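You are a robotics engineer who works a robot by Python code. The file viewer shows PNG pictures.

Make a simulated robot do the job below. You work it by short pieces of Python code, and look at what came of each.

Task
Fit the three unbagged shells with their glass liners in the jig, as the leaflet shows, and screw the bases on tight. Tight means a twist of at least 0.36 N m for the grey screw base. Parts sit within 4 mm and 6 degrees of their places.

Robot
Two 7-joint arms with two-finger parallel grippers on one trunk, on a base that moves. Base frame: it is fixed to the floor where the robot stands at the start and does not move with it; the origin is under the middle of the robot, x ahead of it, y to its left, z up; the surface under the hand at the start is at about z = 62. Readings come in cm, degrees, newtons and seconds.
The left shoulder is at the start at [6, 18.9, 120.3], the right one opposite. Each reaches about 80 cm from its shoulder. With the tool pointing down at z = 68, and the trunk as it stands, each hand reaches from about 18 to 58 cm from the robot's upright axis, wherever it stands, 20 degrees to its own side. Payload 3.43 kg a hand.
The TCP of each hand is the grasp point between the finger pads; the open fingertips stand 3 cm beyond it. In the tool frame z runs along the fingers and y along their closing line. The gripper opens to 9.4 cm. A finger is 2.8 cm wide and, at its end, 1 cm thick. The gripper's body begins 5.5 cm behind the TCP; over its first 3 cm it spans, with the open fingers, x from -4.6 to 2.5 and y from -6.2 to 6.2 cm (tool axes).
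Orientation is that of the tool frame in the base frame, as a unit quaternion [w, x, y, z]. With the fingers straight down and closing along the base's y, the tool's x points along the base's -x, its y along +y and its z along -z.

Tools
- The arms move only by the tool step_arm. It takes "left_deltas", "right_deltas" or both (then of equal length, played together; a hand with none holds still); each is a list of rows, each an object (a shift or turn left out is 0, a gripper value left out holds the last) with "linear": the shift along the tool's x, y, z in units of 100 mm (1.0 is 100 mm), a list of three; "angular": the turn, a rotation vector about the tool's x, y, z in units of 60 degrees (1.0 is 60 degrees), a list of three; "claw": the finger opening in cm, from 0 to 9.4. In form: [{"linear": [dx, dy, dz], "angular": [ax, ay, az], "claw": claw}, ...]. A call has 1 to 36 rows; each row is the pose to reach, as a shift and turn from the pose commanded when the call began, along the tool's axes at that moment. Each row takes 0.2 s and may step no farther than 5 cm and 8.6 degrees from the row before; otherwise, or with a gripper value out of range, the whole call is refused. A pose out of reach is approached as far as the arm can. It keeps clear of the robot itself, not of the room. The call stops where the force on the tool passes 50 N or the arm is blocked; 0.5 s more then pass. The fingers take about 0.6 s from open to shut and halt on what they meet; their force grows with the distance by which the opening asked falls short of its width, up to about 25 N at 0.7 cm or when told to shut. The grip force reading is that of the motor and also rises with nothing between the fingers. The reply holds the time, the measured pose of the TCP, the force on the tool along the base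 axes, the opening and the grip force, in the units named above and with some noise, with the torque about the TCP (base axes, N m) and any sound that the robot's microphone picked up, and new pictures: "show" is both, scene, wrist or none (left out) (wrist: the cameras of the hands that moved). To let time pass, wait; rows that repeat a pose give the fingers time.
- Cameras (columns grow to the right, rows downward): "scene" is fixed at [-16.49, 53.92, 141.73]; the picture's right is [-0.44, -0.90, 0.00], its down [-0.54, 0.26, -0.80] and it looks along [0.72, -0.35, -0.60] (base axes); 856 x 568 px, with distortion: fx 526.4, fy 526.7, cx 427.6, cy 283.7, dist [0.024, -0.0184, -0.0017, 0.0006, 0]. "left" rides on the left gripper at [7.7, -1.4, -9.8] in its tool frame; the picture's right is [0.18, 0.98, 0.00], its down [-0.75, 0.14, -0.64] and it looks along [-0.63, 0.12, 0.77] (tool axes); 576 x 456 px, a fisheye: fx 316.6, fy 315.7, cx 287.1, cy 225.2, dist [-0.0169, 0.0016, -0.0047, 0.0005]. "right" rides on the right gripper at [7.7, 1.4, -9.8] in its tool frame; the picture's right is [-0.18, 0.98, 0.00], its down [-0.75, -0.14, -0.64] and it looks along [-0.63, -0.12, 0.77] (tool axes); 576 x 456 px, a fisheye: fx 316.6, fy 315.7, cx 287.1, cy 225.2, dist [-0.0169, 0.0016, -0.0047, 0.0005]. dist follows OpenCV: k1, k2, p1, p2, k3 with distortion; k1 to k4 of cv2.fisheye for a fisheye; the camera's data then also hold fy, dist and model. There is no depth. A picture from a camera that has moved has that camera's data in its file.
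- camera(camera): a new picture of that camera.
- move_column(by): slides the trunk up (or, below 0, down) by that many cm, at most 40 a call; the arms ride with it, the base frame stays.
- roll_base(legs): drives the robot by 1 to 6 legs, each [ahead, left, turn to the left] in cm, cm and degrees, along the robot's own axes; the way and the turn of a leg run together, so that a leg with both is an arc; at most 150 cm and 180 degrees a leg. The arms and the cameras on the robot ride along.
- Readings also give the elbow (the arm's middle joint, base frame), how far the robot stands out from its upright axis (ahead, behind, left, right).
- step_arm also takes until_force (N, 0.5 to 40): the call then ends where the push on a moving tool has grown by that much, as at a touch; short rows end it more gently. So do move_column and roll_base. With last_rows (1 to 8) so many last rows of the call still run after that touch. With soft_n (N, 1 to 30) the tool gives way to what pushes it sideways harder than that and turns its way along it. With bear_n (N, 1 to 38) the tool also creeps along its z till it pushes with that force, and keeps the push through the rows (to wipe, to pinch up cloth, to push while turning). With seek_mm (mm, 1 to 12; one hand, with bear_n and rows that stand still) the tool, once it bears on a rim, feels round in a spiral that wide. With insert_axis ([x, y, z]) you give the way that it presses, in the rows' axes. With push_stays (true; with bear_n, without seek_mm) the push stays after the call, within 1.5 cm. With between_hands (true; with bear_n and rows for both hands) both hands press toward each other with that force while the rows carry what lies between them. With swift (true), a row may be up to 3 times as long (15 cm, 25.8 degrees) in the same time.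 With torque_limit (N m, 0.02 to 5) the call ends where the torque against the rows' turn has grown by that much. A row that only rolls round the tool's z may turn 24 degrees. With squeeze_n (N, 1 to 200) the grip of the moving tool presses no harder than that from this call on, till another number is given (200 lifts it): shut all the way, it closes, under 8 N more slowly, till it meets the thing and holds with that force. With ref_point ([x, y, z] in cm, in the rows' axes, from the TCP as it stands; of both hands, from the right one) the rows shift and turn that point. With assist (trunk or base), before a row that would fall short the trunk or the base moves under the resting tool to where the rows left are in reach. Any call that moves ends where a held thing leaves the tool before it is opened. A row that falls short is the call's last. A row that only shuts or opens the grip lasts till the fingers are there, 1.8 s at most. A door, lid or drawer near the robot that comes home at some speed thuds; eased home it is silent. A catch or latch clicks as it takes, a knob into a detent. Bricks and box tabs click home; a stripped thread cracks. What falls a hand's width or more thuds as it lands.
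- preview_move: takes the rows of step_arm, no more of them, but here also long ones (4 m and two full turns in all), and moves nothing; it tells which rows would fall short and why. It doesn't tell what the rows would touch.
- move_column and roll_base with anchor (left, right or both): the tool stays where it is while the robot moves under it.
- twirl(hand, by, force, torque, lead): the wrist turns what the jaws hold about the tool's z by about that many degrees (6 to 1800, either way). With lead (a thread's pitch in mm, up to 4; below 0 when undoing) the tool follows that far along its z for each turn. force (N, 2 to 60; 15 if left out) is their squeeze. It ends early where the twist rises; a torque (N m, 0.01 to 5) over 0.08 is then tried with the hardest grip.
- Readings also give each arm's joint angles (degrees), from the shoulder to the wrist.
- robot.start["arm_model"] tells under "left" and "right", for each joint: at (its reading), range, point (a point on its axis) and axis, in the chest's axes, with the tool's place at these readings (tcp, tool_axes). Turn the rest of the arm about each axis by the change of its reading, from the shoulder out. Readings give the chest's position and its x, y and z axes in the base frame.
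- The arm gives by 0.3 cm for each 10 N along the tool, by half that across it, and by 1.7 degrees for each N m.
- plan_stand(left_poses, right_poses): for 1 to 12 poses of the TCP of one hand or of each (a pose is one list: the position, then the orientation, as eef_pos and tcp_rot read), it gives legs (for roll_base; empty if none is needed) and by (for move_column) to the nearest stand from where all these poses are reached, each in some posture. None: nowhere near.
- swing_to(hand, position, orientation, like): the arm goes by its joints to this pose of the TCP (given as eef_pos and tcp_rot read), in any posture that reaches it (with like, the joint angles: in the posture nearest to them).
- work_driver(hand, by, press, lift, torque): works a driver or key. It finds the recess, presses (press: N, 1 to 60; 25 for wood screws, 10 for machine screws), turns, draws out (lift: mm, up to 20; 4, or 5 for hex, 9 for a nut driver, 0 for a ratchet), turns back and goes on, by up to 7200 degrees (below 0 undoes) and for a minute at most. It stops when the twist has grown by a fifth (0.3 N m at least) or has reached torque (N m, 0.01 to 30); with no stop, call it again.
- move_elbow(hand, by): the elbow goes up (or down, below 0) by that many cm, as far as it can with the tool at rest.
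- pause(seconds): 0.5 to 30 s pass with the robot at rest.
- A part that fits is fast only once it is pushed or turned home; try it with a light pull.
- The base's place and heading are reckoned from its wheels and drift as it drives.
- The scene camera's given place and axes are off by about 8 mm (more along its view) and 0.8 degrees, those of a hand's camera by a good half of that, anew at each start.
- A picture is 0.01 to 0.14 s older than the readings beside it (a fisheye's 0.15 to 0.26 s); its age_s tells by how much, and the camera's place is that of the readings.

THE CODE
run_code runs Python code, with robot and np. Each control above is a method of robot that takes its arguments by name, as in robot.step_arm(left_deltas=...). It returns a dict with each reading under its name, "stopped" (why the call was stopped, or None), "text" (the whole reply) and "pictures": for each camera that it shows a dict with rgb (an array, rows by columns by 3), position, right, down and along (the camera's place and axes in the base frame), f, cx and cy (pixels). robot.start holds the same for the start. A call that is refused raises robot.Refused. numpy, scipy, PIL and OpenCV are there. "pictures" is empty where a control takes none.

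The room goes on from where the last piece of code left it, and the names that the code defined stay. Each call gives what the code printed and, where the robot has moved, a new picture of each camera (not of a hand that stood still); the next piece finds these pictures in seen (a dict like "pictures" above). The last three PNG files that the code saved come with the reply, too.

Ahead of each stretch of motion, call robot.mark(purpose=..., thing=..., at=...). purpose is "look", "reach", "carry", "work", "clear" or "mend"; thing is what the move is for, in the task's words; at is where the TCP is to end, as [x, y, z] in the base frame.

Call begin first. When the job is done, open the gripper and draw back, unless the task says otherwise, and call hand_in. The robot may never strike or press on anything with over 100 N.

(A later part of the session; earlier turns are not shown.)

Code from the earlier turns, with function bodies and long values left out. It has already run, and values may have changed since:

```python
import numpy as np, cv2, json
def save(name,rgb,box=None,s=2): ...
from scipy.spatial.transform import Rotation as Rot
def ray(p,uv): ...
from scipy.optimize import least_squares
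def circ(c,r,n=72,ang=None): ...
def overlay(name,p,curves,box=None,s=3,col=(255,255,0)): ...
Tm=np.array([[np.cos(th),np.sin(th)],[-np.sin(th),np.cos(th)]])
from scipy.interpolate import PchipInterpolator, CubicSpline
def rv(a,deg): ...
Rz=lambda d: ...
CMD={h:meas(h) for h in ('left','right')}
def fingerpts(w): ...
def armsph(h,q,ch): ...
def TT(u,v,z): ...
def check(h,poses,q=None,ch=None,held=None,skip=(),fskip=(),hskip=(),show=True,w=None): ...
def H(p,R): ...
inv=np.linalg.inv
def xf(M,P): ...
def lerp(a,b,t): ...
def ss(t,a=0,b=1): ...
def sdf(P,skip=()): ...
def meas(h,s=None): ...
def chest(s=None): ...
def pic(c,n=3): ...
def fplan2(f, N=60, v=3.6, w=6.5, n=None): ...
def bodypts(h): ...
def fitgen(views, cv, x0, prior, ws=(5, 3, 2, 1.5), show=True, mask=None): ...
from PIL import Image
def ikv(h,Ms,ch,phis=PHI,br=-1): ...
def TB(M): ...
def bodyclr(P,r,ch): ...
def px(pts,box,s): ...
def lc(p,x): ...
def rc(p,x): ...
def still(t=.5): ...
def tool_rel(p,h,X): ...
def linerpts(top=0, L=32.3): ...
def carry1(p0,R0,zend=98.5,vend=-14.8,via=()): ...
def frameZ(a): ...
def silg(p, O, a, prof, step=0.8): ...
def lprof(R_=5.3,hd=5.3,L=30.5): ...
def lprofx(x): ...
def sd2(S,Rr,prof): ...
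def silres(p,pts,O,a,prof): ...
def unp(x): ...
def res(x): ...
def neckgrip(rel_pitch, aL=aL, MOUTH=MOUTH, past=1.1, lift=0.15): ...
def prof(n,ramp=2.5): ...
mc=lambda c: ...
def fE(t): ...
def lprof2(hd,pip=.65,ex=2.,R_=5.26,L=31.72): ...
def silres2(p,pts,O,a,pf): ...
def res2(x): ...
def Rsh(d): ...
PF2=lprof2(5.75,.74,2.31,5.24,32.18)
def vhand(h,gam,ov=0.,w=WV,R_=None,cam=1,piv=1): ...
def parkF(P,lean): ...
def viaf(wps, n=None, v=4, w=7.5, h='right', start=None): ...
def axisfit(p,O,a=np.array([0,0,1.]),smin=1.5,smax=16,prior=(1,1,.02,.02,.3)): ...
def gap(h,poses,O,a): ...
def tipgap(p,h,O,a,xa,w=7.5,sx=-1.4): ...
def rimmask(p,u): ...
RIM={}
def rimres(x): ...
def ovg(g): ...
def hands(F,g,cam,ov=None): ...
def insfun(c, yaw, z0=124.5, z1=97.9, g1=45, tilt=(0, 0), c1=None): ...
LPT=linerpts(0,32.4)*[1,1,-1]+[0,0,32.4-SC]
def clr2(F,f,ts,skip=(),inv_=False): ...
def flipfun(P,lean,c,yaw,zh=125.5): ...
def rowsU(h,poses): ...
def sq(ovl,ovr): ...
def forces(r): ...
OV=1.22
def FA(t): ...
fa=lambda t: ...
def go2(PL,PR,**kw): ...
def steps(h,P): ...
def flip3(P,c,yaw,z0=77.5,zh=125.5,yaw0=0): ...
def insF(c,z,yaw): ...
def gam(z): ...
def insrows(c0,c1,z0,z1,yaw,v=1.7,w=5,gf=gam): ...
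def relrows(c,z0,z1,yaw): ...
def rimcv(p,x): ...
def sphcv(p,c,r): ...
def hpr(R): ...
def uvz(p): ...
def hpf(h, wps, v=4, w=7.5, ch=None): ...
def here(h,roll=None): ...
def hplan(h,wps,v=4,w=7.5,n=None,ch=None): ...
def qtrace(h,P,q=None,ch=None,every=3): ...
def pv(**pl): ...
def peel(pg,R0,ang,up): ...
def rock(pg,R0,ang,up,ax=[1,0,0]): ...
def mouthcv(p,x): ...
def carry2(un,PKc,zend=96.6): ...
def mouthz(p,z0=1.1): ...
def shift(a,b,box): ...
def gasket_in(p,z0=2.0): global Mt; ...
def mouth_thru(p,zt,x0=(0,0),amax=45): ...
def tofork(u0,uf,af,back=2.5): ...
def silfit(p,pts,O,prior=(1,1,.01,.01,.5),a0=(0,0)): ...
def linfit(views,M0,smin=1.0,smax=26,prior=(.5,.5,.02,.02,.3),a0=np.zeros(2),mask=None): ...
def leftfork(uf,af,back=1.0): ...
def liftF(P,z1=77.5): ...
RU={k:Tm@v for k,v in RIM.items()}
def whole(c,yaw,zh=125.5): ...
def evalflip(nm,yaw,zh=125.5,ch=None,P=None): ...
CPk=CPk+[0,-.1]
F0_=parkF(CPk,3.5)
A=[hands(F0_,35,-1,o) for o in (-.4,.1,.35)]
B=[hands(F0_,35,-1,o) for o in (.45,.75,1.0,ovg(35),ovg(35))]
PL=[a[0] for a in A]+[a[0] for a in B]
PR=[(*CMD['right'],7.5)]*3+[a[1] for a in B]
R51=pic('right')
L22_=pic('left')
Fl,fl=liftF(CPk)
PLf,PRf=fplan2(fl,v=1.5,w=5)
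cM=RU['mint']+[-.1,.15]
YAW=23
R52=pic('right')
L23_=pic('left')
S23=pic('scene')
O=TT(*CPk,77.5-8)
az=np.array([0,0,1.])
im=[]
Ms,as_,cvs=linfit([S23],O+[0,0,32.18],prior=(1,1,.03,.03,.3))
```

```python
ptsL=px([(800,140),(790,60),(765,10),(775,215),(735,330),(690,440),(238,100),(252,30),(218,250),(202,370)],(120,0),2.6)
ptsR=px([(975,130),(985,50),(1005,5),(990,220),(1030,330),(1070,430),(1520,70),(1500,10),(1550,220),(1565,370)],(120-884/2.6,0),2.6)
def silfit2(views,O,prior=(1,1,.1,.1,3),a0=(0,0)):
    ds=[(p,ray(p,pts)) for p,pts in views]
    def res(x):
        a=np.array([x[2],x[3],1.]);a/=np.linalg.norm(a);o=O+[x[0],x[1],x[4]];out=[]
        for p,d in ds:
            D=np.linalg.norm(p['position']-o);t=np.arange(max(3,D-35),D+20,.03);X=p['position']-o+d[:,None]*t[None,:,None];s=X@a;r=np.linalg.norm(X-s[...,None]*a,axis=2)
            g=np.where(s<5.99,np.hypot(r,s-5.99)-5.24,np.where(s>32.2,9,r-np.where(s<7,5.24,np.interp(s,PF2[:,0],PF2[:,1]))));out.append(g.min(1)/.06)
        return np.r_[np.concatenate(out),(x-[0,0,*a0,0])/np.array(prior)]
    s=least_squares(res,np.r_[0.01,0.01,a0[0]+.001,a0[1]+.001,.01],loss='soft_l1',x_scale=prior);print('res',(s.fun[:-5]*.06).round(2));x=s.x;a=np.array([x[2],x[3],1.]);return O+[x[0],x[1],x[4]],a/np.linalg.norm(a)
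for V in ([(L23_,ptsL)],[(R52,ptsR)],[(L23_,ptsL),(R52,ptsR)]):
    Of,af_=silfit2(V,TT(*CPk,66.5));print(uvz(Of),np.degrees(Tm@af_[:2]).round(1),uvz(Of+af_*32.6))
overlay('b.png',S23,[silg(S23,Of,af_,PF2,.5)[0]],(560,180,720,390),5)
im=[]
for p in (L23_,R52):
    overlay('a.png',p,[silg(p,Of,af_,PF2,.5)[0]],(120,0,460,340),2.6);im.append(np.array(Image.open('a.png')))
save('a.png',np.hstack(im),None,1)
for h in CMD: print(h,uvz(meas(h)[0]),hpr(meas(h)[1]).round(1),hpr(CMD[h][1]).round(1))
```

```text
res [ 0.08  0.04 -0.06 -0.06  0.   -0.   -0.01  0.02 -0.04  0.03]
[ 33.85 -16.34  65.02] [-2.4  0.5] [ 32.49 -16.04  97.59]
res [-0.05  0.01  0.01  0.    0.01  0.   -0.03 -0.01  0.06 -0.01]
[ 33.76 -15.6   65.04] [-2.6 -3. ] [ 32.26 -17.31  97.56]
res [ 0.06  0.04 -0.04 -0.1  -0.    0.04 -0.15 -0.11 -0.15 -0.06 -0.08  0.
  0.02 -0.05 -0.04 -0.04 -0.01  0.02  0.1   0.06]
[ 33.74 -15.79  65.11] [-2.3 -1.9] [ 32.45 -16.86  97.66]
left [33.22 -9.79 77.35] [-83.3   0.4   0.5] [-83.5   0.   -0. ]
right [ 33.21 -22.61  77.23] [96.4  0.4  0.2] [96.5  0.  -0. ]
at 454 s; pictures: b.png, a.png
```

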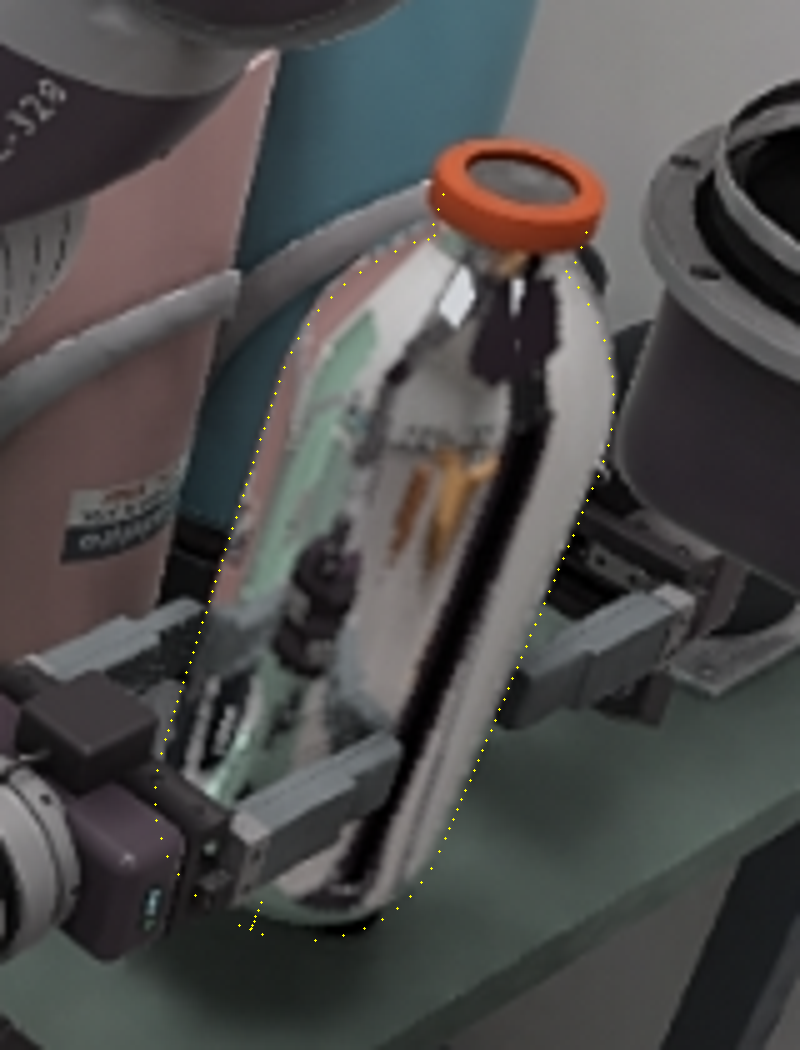

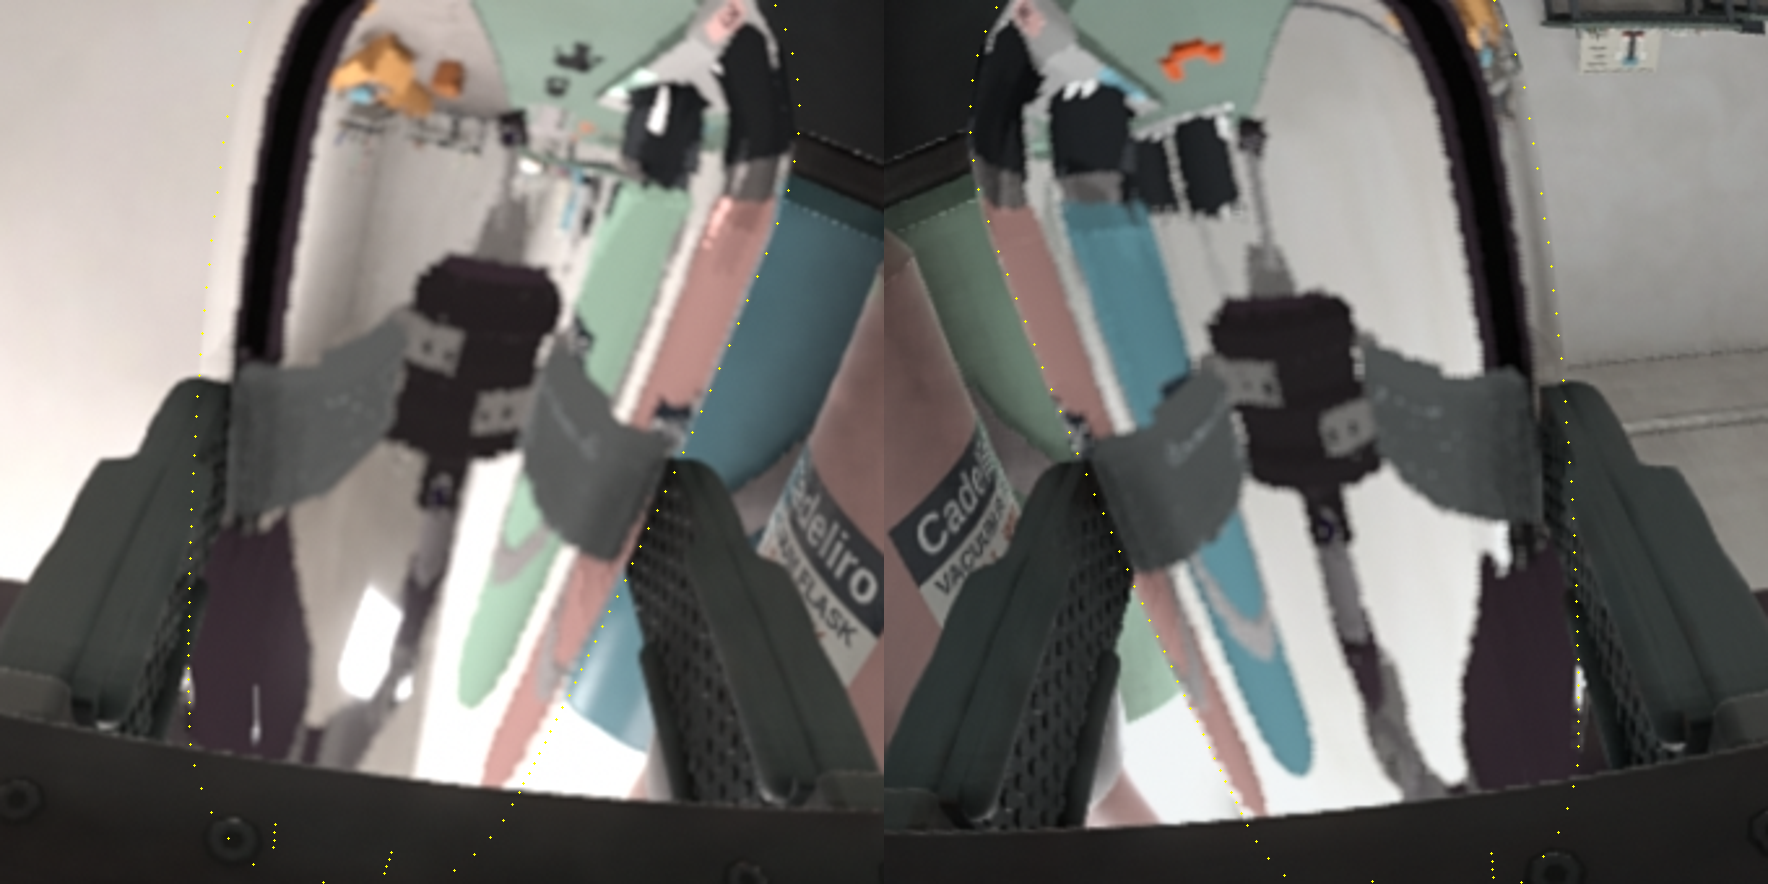

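```python
import linecache,re
ks=sorted([k for k in linecache.cache if re.fullmatch(r'code\d+',k)],key=lambda k:int(k[4:]))
r=still(1.5);forces(r);R53=pic('right');L24_=pic('left');S24=pic('scene')
def flow(a,b,box):
    g=lambda p:cv2.GaussianBlur(cv2.cvtColor(p['rgb'],cv2.COLOR_RGB2GRAY).astype(np.float32),(0,0),.8)
    A,B=g(a),g(b);w=np.eye(2,3,dtype=np.float32);T=A[box[1]:box[3],box[0]:box[2]];w[:,2]=box[:2]
    cc,w=cv2.findTransformECC(T,B,w,cv2.MOTION_TRANSLATION,(3,100,1e-6));return (w[:,2]-box[:2]).round(2),round(cc,3)
print(flow(S23,S24,(644,205,684,235)),flow(R52,R53,(155,0,260,60)),flow(L23_,L24_,(340,0,430,70)))
LPT0=LPT.copy();Ff0=Fl(1);a_=af_;Rz_=frameZ(a_);Rz_[:,0]=np.cross(Rz_[:,1],Rz_[:,2]);LPT=xf(inv(Ff0)@H(Of+[0,0,.3],Rz_),LPT0+[0,0,8]);print(LPT.min(0).round(1),LPT.max(0).round(1))
def flip4(P,c,yaw,z0=77.5,zh=122.5,tot=180):
    ts=[0,.22,.35,.54,.77,1];zs=[z0,101,112,118,122,zh];ws=[0,0,.13,.72,1,1]
    fz=PchipInterpolator(ts,zs);fw=PchipInterpolator(ts,ws);fth=PchipInterpolator([0,.22,.38,.9,1],[0,0,.12,.89,1])
    def F(t): return TB(H(np.r_[lerp(P,c,float(fw(t))),fz(t)],Rz(yaw*ss(t,.3,.9))@rv([0,1,0],-tot*float(fth(t)))))
    return F,(lambda t:hands(F(t),0,-1))
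def whole(c,yaw,zh=122.5):
    F,f=flip4(CPk,c,yaw,zh=zh);a=fplan2(f,v=3.4,w=7,n=36);b=insrows(c,c,zh,97.8,yaw);return F,f,a,b
evalflip('mint',YAW,122.5)
```

```text
left F uvz [ 1.4 25.9 -3.9] T [ 0.33 -0.26  0.24] w 7.77 g 11.4 dev [ 0.42  0.91 -0.15]
right F uvz [ -1.2 -26.1  -0.1] T [ 0.03  0.24 -0.09] w 7.79 g 11.1 dev [ 0.4  -1.   -0.27]
(array([ 0.09, -0.02]), 0.999) (array([-0.  , -0.03]), 1.0) (array([ 0.01, -0.02]), 1.0)
[ -5.3  -5.8 -12.1] [ 6.1  5.5 20.4]
   left min margin 16 at 22 [  36.   27.   26.  101. -109.  -99.  -72.] end [  29.   11.   69.   74. -118.  -53. -147.] hover [  38.   14.   42.   94. -103.  -97. -151.]
       [(('body', 'mintJ'), (2.7, 0)), (('fing', 'pinkJ'), (4.3, 0)), (('arm', 'mintJ'), (4.8, 0)), (('body', 'table'), (5.7, 0))]
   right min margin 16 at 5 [  16.   45.   79.   61. -106.  -88.   -6.] end [ -20.   49.   30.   59. -125.  -60. -129.] hover [ -14.   42.   26.   62.  -96.  -97. -130.]
       [(('body', 'pinkD'), (1.1, 54)), (('fing', 'pinkJ'), (2.0, 54)), (('fing', 'pinkD'), (2.5, 54)), (('body', 'blueJ'), (2.7, 0))]
   liner [('pinkJ', (2.9, 9)), ('table', (3.9, 0)), ('mintJ', (3.9, 33)), ('cupP', (4.4, 0)), ('pinkD', (4.6, 10))] steps [np.float64(7.0), np.float64(7.0)] [np.float64(3.4), np.float64(3.4)]
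at 456 s; pictures: scene
```

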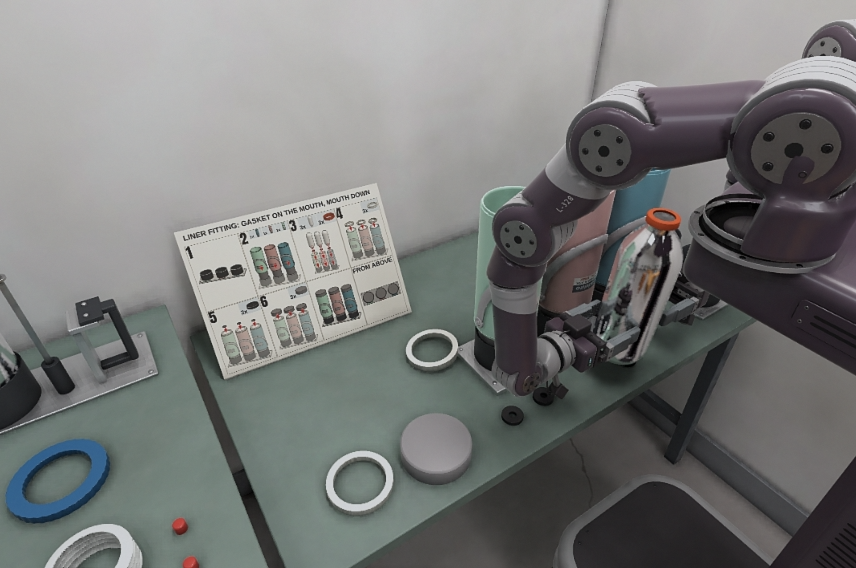

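```python
OV=1.33;P1=np.array([33.3,-15.9])
def f1(t): return hands(TB(H(np.r_[lerp(CPk,P1,ss(t,0,.6)),77.5+(98-77.5)*t],np.eye(3))),0,-1,1.22+(OV-1.22)*min(1,t*8))
PLa,PRa=fplan2(f1,v=2.6);print(len(PLa),steps('left',PLa))
r=go2(PLa,PRa);forces(still());R54=pic('right');L25_=pic('left');print(chest()[0])
save('a.png',np.vstack([np.hstack([L24_['rgb'][:300,120:460],R53['rgb'][:300,120:460]]),np.hstack([L25_['rgb'][:300,120:460],R54['rgb'][:300,120:460]])]),None,2.2)
```

```text
10 (np.float64(0.0), np.float64(2.5))
t 458.3 stopped: None
  left [34.78, -6.2, 97.84] F [-3.6, 31.3, -1.4] T [0.18, -0.18, 0.2] w 7.78 g 11.9 q [21.3, 55.4, 45.9, 93.5, -110.4, -84.4, -14.6]
  right [35.98, -18.88, 97.82] F [3.7, -31.4, -1.2] T [-0.14, 0.18, -0.29] w 7.81 g 11.5 q [17.5, 44.6, 65.4, 79.8, -106.7, -86.7, -9.7]
  | left joints allow a turn about the tool's z of: [170.0, -190.0]
  | right joints allow a turn about the tool's z of: [190.0, -170.0]
left F uvz [-0.2 31.1 -2.1] T [ 0.16 -0.22  0.17] w 7.78 g 11.7 dev [ 0.32  0.9  -0.16]
right F uvz [  0.  -30.8  -2. ] T [-0.12  0.21 -0.29] w 7.81 g 12.0 dev [ 0.28 -1.14 -0.18]
[  6.79585203 -15.97950189 122.63      ]
at 459 s; pictures: scene, right, left, a.png
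```

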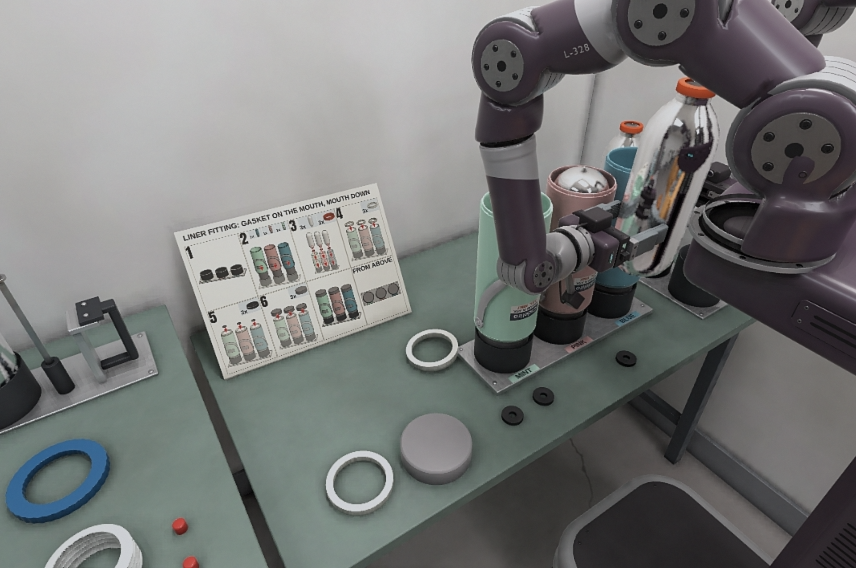

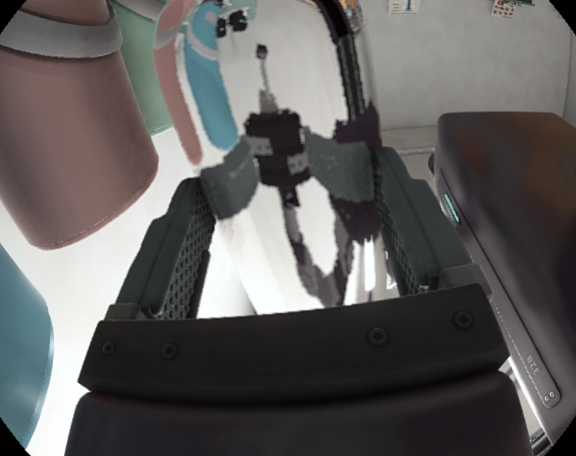

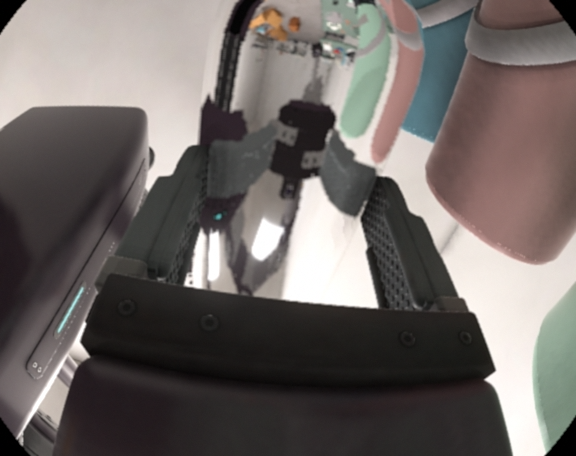

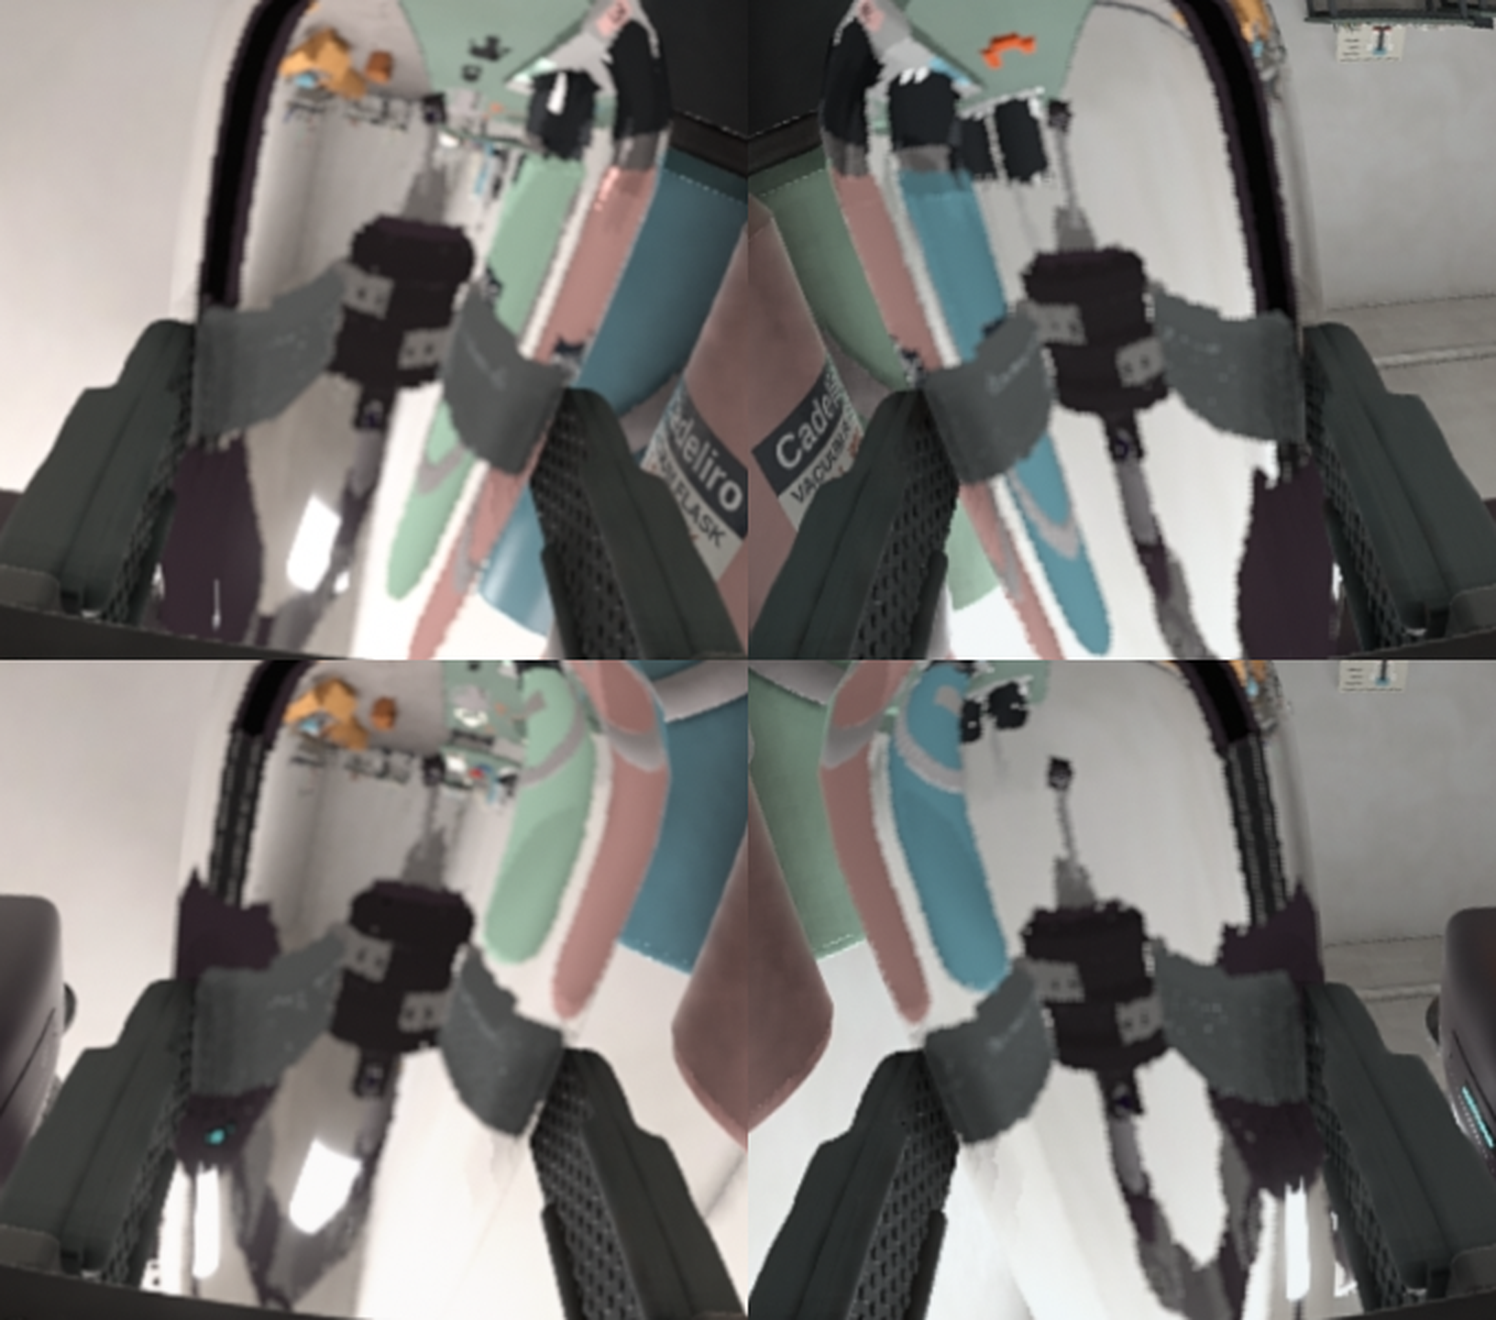

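```python
def flip5(P,c,yaw,z0=98,zh=122.5,tot=180):
    ts=[0,.07,.2,.42,.71,1];zs=[z0,103,112,118,122,zh];ws=[0,0,.13,.72,1,1]
    fz=PchipInterpolator(ts,zs);fw=PchipInterpolator(ts,ws);fth=PchipInterpolator([0,.04,.24,.88,1],[0,0,.12,.89,1])
    def F(t): return TB(H(np.r_[lerp(P,c,float(fw(t))),fz(t)],Rz(yaw*ss(t,.14,.88))@rv([0,1,0],-tot*float(fth(t)))))
    return F,(lambda t:hands(F(t),0,-1))
def whole(c,yaw,zh=122.5):
    F,f=flip5(P1,c,yaw,zh=zh);a=fplan2(f,v=3.2,w=6.5,n=36);b=insrows(c,c,zh,97.8,yaw);return F,f,a,b
evalflip('mint',YAW,122.5)
Ff,ff,(PLa,PRa),_=whole(cM,YAW);print(steps('left',PLa),steps('right',PRa))
txt=robot.preview_move(left_deltas=rowsU('left',PLa),right_deltas=rowsU('right',PRa))['text'];print(txt)
```

```text
left min margin 16 at 17 [  35.   41.    2.  115. -111.  -98.  -62.] end [  29.   11.   69.   74. -118.  -53. -147.] hover [  38.   13.   42.   94. -103.  -97. -151.]
       [(('body', 'mintJ'), (2.9, 0)), (('fing', 'pinkJ'), (4.6, 0)), (('arm', 'mintJ'), (5.1, 0)), (('fing', 'pinkD'), (6.8, 0))]
   right min margin 18 at 31 [ -14.   42.   27.   62.  -96.  -97. -113.] end [ -21.   49.   30.   59. -125.  -60. -129.] hover [ -14.   42.   26.   62.  -96.  -97. -130.]
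       [(('body', 'pinkD'), (1.1, 54)), (('fing', 'pinkJ'), (2.0, 54)), (('fing', 'pinkD'), (2.6, 54)), (('body', 'blueJ'), (2.9, 0))]
   liner [('pinkJ', (2.5, 3)), ('mintJ', (3.9, 32)), ('pinkD', (4.2, 4)), ('right', (8.6, 0)), ('left', (8.7, 12))] steps [np.float64(5.8), np.float64(5.8)] [np.float64(2.8), np.float64(2.8)]
(np.float64(5.8), np.float64(2.8)) (np.float64(5.8), np.float64(2.8))
every row is in reach
at 459 s; pictures: scene
```

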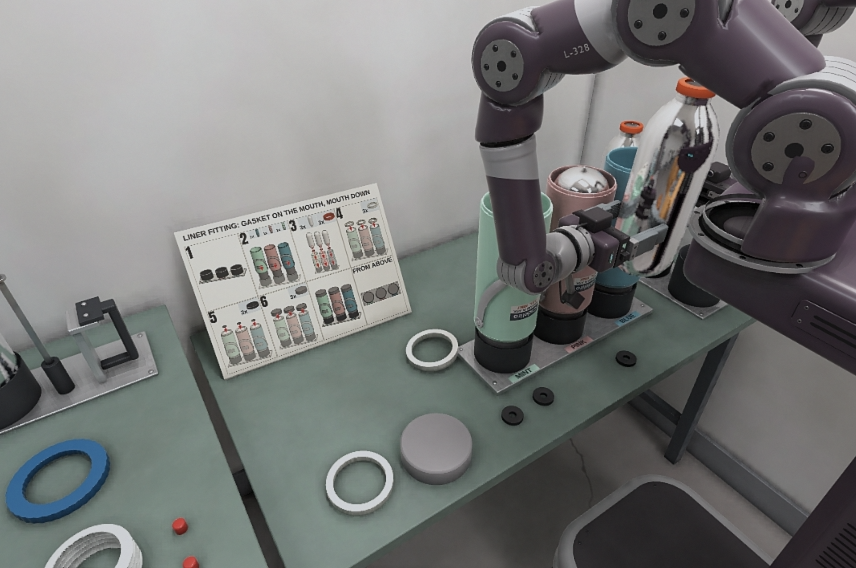

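```python
Ff,ff=flip5(P1,cM,YAW,tot=178);PLa,PRa=fplan2(ff,v=3.2,w=6.5,n=36)
r=go2(PLa,PRa);forces(still());print(chest()[0]);R55=pic('right');L26_=pic('left');S25=pic('scene',5)
Fq=Ff(1);G=inv(Ff0)@H(Of+[0,0,.3],Rz_);Mq=Fq@G;Oq,aq=Mq[:3,3],Mq[:3,2];print(uvz(Oq),uvz(Oq+aq*32.6))
overlay('a.png',S25,[silg(S25,Oq,aq,PF2,.4)[0],circ(Oq+aq*32.4,2.58,36),circ(np.r_[RIM['mint'],98.2],5.68,60)],box=(440,0,620,250),s=4.5)
im=[]
for p in (L26_,R55):
    overlay('b.png',p,[silg(p,Oq,aq,PF2,.5)[0]],(120,0,460,340),2.6);im.append(np.array(Image.open('b.png')))
save('b.png',np.hstack(im),None,1)
```

```text
t 466.5 stopped: None
  left [46.18, 10.68, 122.4] F [-16.7, 25.0, -2.9] T [0.05, 0.03, -0.42] w 7.79 g 11.9 q [39.3, 11.3, 49.4, 87.4, -104.5, -99.0, -147.4]
  right [51.86, -0.6, 122.21] F [17.7, -25.2, -0.6] T [0.13, 0.05, -0.14] w 7.84 g 12.5 q [-12.7, 32.9, 54.2, 34.9, -95.4, -98.2, -120.9]
  | left joints allow a turn about the tool's z of: [30.0, -320.0]
  | right joints allow a turn about the tool's z of: [300.0, -60.0]
left F uvz [-14.6  26.9  -3.1] T [ 0.03 -0.   -0.33] w 7.79 g 11.9 dev [ 0.    1.06 -0.1 ]
right F uvz [ 14.1 -27.1  -1.2] T [ 0.07  0.05 -0.09] w 7.84 g 12.6 dev [ 0.4  -0.88 -0.29]
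[  6.81634471 -16.00916753 123.09      ]
[ 48.09   0.22 134.62] [ 48.66  -0.71 102.04]
at 467 s; pictures: scene, right, left, a.png, b.png
```

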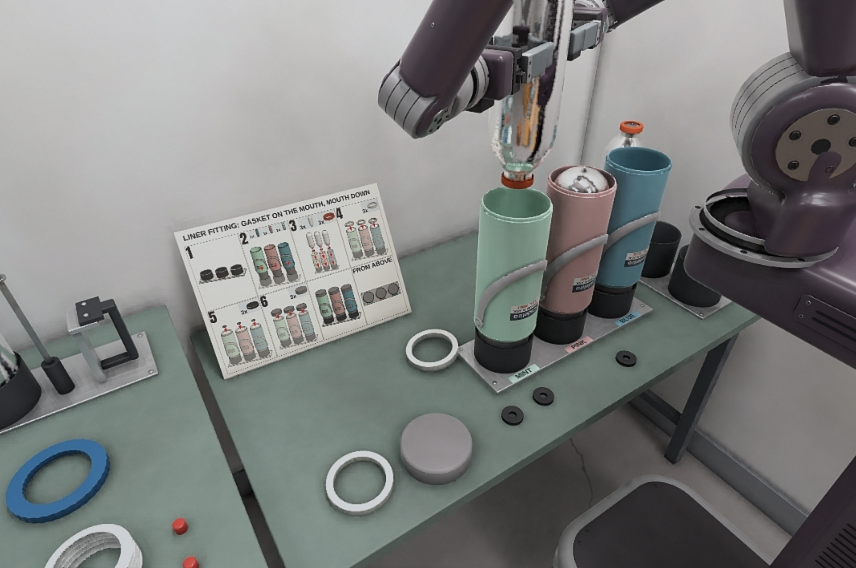

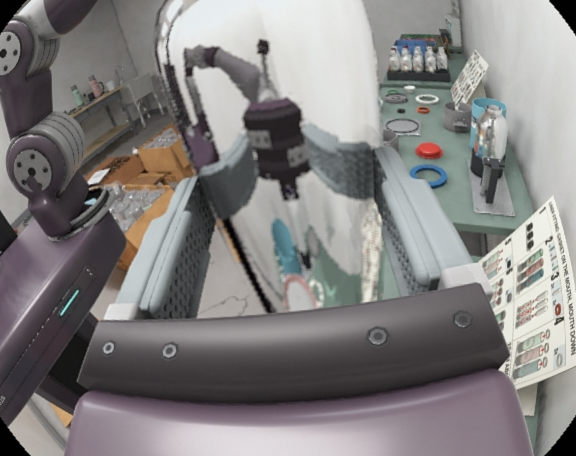

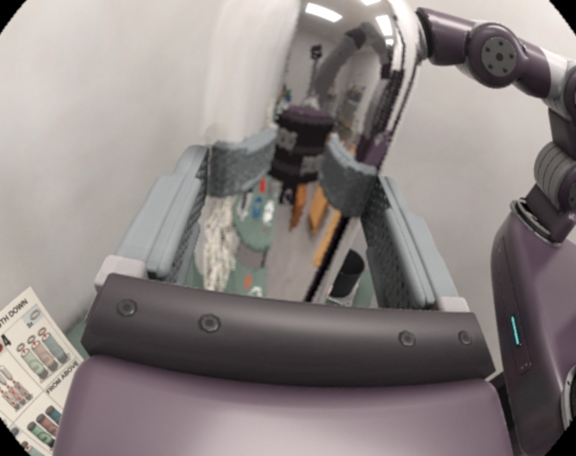

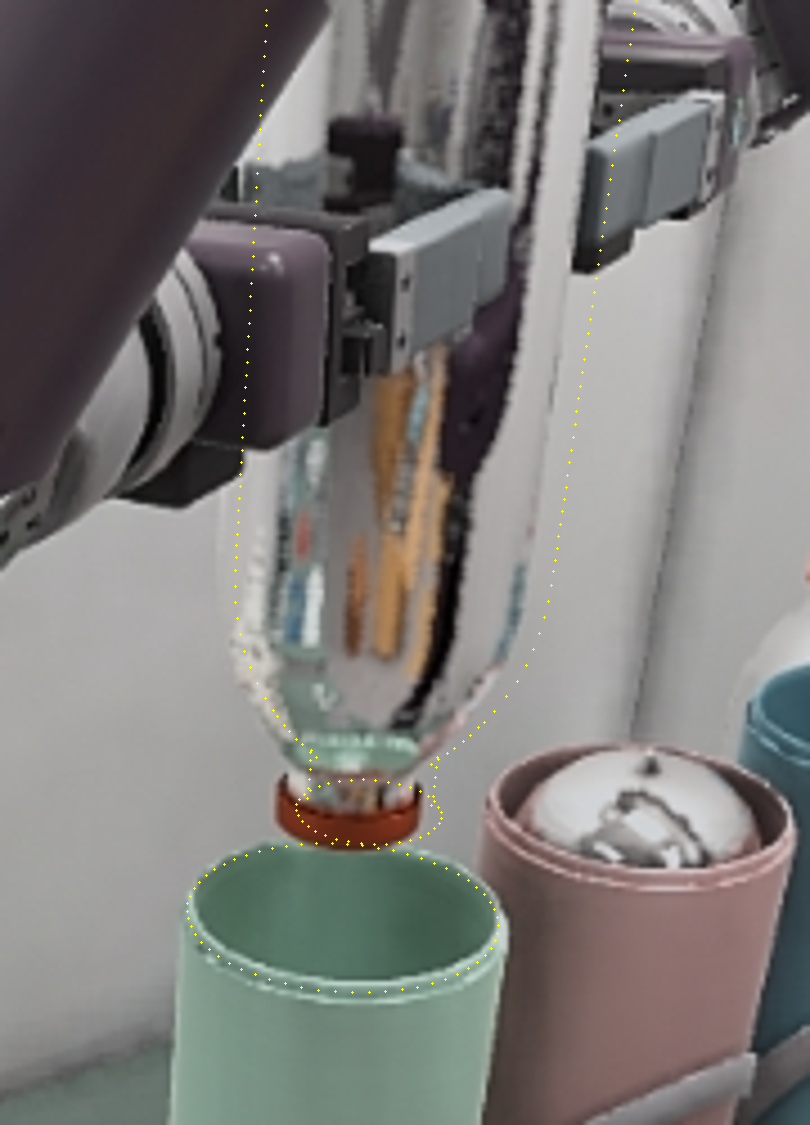

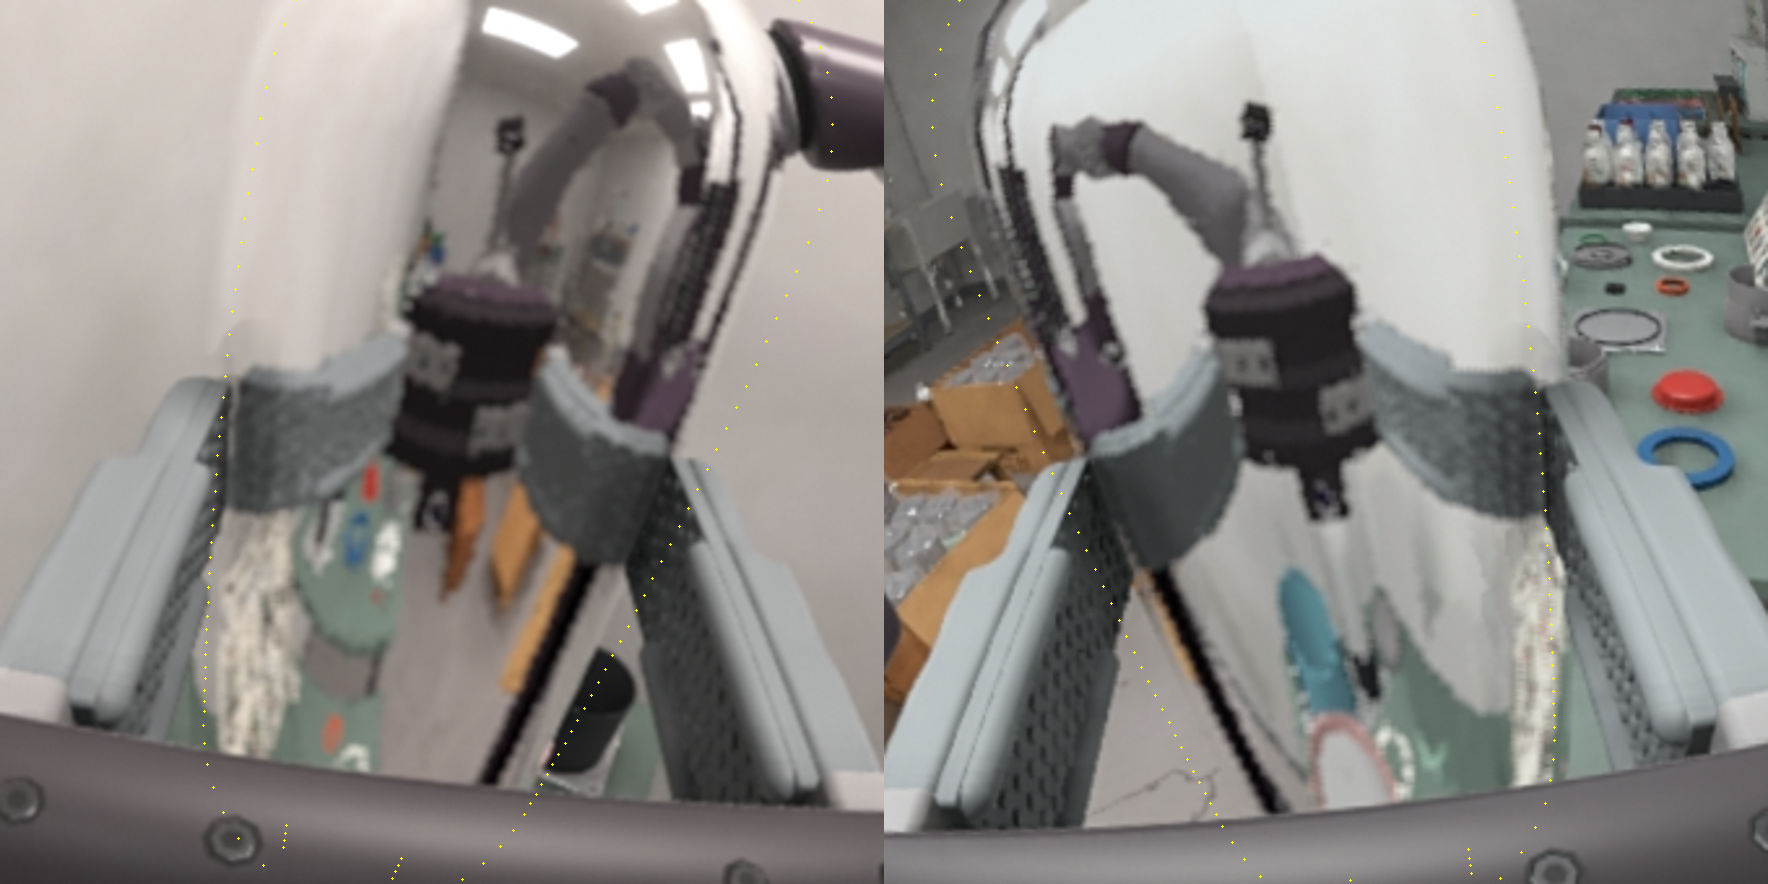

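```python
def linfit3(views,O,a0,prior=(.6,.6,.03,.03,.4),smin=1,smax=29.9,ws=(6,4,2.5,1.5),mask=None,gask=()):
    m=(PF2[:,0]>smin)&(PF2[:,0]<smax);keep={}
    def ax(x): a=a0+[x[2],x[3],0];return a/np.linalg.norm(a)
    def cv(p,x):
        a=ax(x);o=O+a0*12+[x[0],x[1],x[4]]-a*12;X,T=silg(p,o,a,PF2[m],.5);k=keep.setdefault(id(p),np.abs(T).sum(1)>0);T=np.where(np.abs(T).sum(1,keepdims=True)>0,T,[1.,0,0]);return X[k],T[k]
    x=fitgen(views,cv,np.zeros(5),prior,ws=ws,mask=mask,show=False);a=ax(x);return O+a0*12+[x[0],x[1],x[4]]-a*12,a
def hmask(p,u): return (u[:,1]<(135 if p['model']=='fisheye' else 1e9))
Cc=(meas('left')[0]+meas('right')[0])/2;a0=np.array([0,0,-1.]);O0=Cc-a0*12.2;print('cradle',uvz(Cc),'rim',RU['mint'].round(2))
ptsL=px([(778,60),(783,120),(770,200),(735,310),(690,420),(222,300),(228,180),(245,60),(255,20)],(120,0),2.6)
ptsR=px([(990,30),(976,100),(982,180),(1010,270),(1060,390),(1520,40),(1545,160),(1560,260),(1568,340)],(120-884/2.6,0),2.6)
def silfit3(views,O,a0,prior=(1,1,.1,.1,2)):
    ds=[(p,ray(p,pts)) for p,pts in views]
    def geo(x): a=a0+[x[2],x[3],0];a=a/np.linalg.norm(a);return O+a0*12+[x[0],x[1],x[4]]-a*12,a
    def res(x):
        o,a=geo(x);out=[]
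        for p,d in ds:
            D=np.linalg.norm(p['position']-o);t=np.arange(max(3,D-35),D+35,.03);X=p['position']-o+d[:,None]*t[None,:,None];s=X@a;r=np.linalg.norm(X-s[...,None]*a,axis=2)
            g=np.where(s<5.99,np.hypot(r,s-5.99)-5.24,np.where(s>32.6,9,r-np.where(s<7,5.24,np.where(s>31.7,2.58,np.interp(s,PF2[:,0],PF2[:,1])))));out.append(g.min(1)/.06)
        return np.r_[np.concatenate(out),x/np.array(prior)]
    s=least_squares(res,np.array([.01,.01,.001,.001,.01]),loss='soft_l1',x_scale=prior);print('res',(s.fun[:-5]*.06).round(2));return geo(s.x)
def rep(O,a): print('  at cradle',uvz(O+a*12.2),'mouth',uvz(O+a*32.6),'tilt',np.degrees(Tm@a[:2]).round(1))
O1,a1=silfit3([(L26_,ptsL),(R55,ptsR)],O0,a0);rep(O1,a1)
ptsS=px([(218,560),(222,620),(240,690),(275,755),(276,810),(424,812),(440,750),(505,675),(528,580),(548,450),(572,260),(598,60)],(440,0),4.5)
O2,a2=silfit3([(S25,ptsS)],O0,a0,prior=(.15,.15,.05,.05,.5));rep(O2,a2)
O3,a3=silfit3([(L26_,ptsL),(R55,ptsR),(S25,ptsS)],O0,a0);rep(O3,a3)
xr=fitgen([S25],rimcv,np.r_[RIM['mint'],98.2],[.5,.5,.05],ws=(2,1.5));print('rim in scene',uvz(xr))
overlay('a.png',S25,[silg(S25,O3,a3,PF2,.4)[0],circ(O3+a3*32.4,2.58,36),circ(xr,5.68,60)],box=(440,0,620,250),s=4.5)
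```

```text
cradle [ 48.91   0.18 122.3 ] rim [48.81 -0.06]
res [ 0.14 -0.02 -0.17 -0.06 -0.   -0.5  -0.28 -0.16 -0.04  0.07 -0.05 -0.14
 -0.11 -0.14 -0.02 -0.02  0.02  0.01]
  at cradle [ 49.05   0.12 122.  ] mouth [ 49.51  -0.03 101.61] tilt [ 1.3 -0.4]
res [-0.09 -0.21 -0.13  0.31  0.07  0.01 -0.04  0.06 -0.09  0.   -0.02 -0.03]
  at cradle [ 49.03   0.21 122.08] mouth [ 48.98  -0.15 101.68] tilt [-0.2 -1. ]
res [ 0.15 -0.   -0.15 -0.05 -0.02 -0.48 -0.31 -0.22 -0.09  0.12  0.01 -0.08
 -0.06 -0.14 -0.06 -0.03  0.03  0.04 -0.04 -0.17 -0.09  0.36  0.05  0.05
 -0.01  0.06 -0.11 -0.04 -0.12 -0.17]
  at cradle [ 49.     0.09 122.  ] mouth [ 49.25  -0.36 101.6 ] tilt [ 0.7 -1.3]
fit [48.62  5.32 98.19] cost 0.39 36
rim in scene [48.91 -0.22 98.19]
at 467 s; pictures: a.png
```

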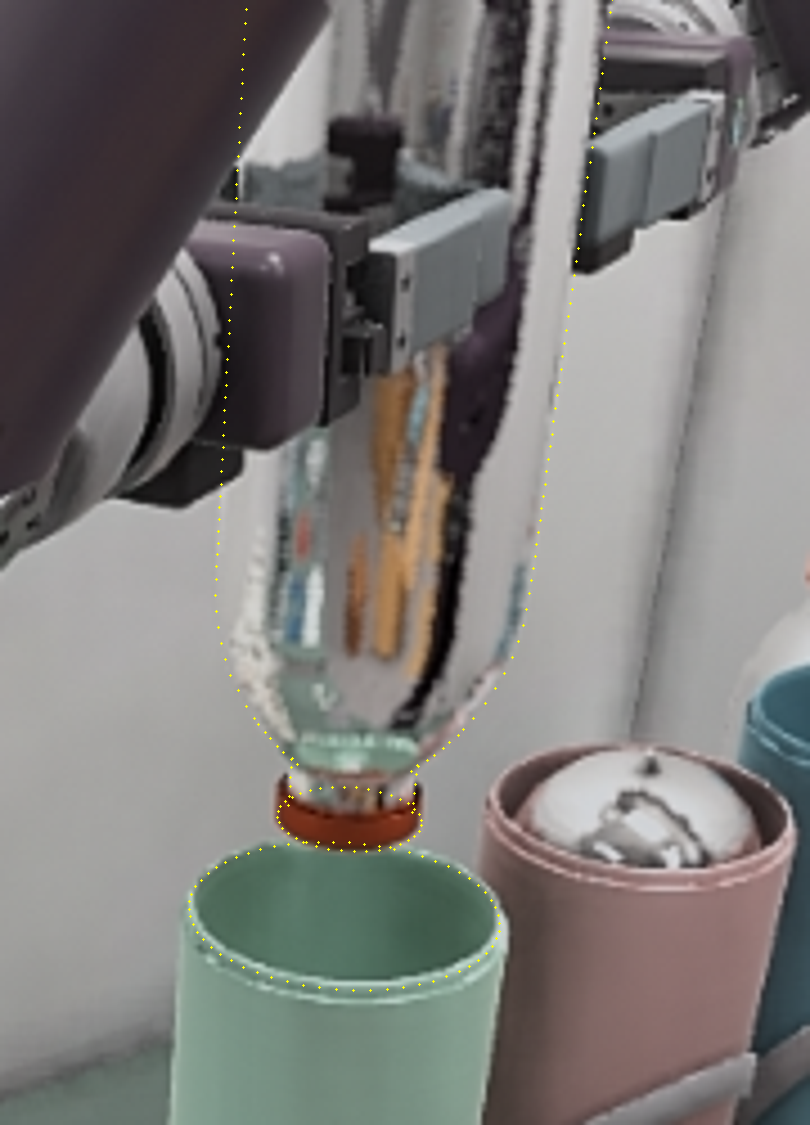

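```python
ROLL=2.
def insF(c,z,yaw): return TB(H(np.r_[c,z],Rz(yaw)@rv([0,1,0],ROLL)))
print(np.abs(hands(insF(cM,122.5,YAW),0,1)[0][1]-CMD['left'][1]).max(),hands(insF(cM,122.5,YAW),0,1)[0][0]-CMD['left'][0])
def gam2(z): return 45*float(np.clip((107.3-z)/(107.3-99.3),0,1))
cM2=cM+[-.2,-.15]
PLa,PRa=insrows(cM,cM2,122.5,107.5,YAW,gf=gam2);print(len(PLa),steps('left',PLa));check('right',PRa);check('left',PLa)
r=go2(PLa,PRa);forces(still());print(chest()[0]);R56=pic('right');L27_=pic('left');S26=pic('scene',5)
save('a.png',S26['rgb'],(440,40,620,250),5)
PLb,PRb=insrows(cM2,cM2,107.5,98.6,YAW,w=3.8,gf=gam2);check('right',PRb);check('left',PLb);print(len(PLb))
```

```text
4.996003610813204e-16 [0. 0. 0.]
11 (np.float64(0.0), np.float64(1.7))
right n 11 ikerr 0.02 qend [ -14.   57.   51.   26.  -96.  -97. -132.] qmin [ -14.   34.   51.   26.  -96.  -98. -132.] qmax [ -14.   57.   55.   35.  -95.  -97. -121.] 
    [(('body', 'pinkD'), (2.3, 10)), (('arm', 'pinkD'), (4.0, 10)), (('body', 'pinkJ'), (4.9, 10)), (('arm', 'pinkJ'), (5.1, 10)), (('fing', 'pinkD'), (5.6, 10))]
left n 11 ikerr 0.00 qend [  38.   34.   57.   75. -104.  -94. -163.] qmin [  38.   11.   50.   75. -104.  -98. -163.] qmax [  38.   34.   57.   89. -103.  -94. -148.] 
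    [(('body', 'mintJ'), (6.9, 10)), (('fing', 'mintJ'), (7.7, 10)), (('arm', 'mintJ'), (11.2, 10)), (('fing', 'pinkJ'), (13.3, 10)), (('fing', 'pinkD'), (14.3, 10))]
t 469.5 stopped: None
  left [45.85, 10.38, 107.38] F [-15.3, 25.3, -3.2] T [0.02, -0.01, -0.19] w 7.78 g 12.3 q [39.5, 34.3, 56.7, 73.2, -106.2, -94.7, -163.1]
  right [51.86, -0.75, 107.23] F [15.4, -24.9, -1.2] T [0.08, 0.04, 0.09] w 7.84 g 12.4 q [-12.6, 57.0, 51.1, 25.5, -97.2, -97.3, -132.5]
  | left joints allow a turn about the tool's z of: [10.0, -340.0]
  | right joints allow a turn about the tool's z of: [310.0, -40.0]
left F uvz [-11.2  26.6  -3.3] T [ 0.11 -0.01 -0.15] w 7.78 g 11.8 dev [-0.19  0.91 -0.14]
right F uvz [ 11.3 -26.5  -1.2] T [0.11 0.03 0.07] w 7.84 g 12.4 dev [ 0.54 -0.91 -0.31]
[  6.91699161 -16.04751073 123.12      ]
right n 15 ikerr 0.02 qend [ -21.   41.   55.   32. -130.  -67. -119.] qmin [ -21.   41.   51.   26. -130.  -96. -132.] qmax [ -14.   56.   55.   32.  -97.  -67. -119.] 
    [(('fing', 'mintJ'), (-0.3, 14)), (('body', 'pinkD'), (1.4, 14)), (('fing', 'pinkJ'), (2.6, 14)), (('fing', 'pinkD'), (3.2, 14)), (('body', 'pinkJ'), (3.8, 14))]
left n 15 ikerr 0.00 qend [  29.   18.   56.   84. -117.  -52. -149.] qmin [  29.   17.   56.   74. -117.  -93. -163.] qmax [  38.   33.   57.   85. -105.  -52. -148.] 
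    [(('fing', 'mintJ'), (-0.1, 14)), (('body', 'mintJ'), (6.8, 0)), (('arm', 'mintJ'), (10.7, 14)), (('fing', 'pinkJ'), (10.8, 14)), (('fing', 'pinkD'), (12.6, 14))]
15
at 470 s; pictures: scene, right, left, a.png
```

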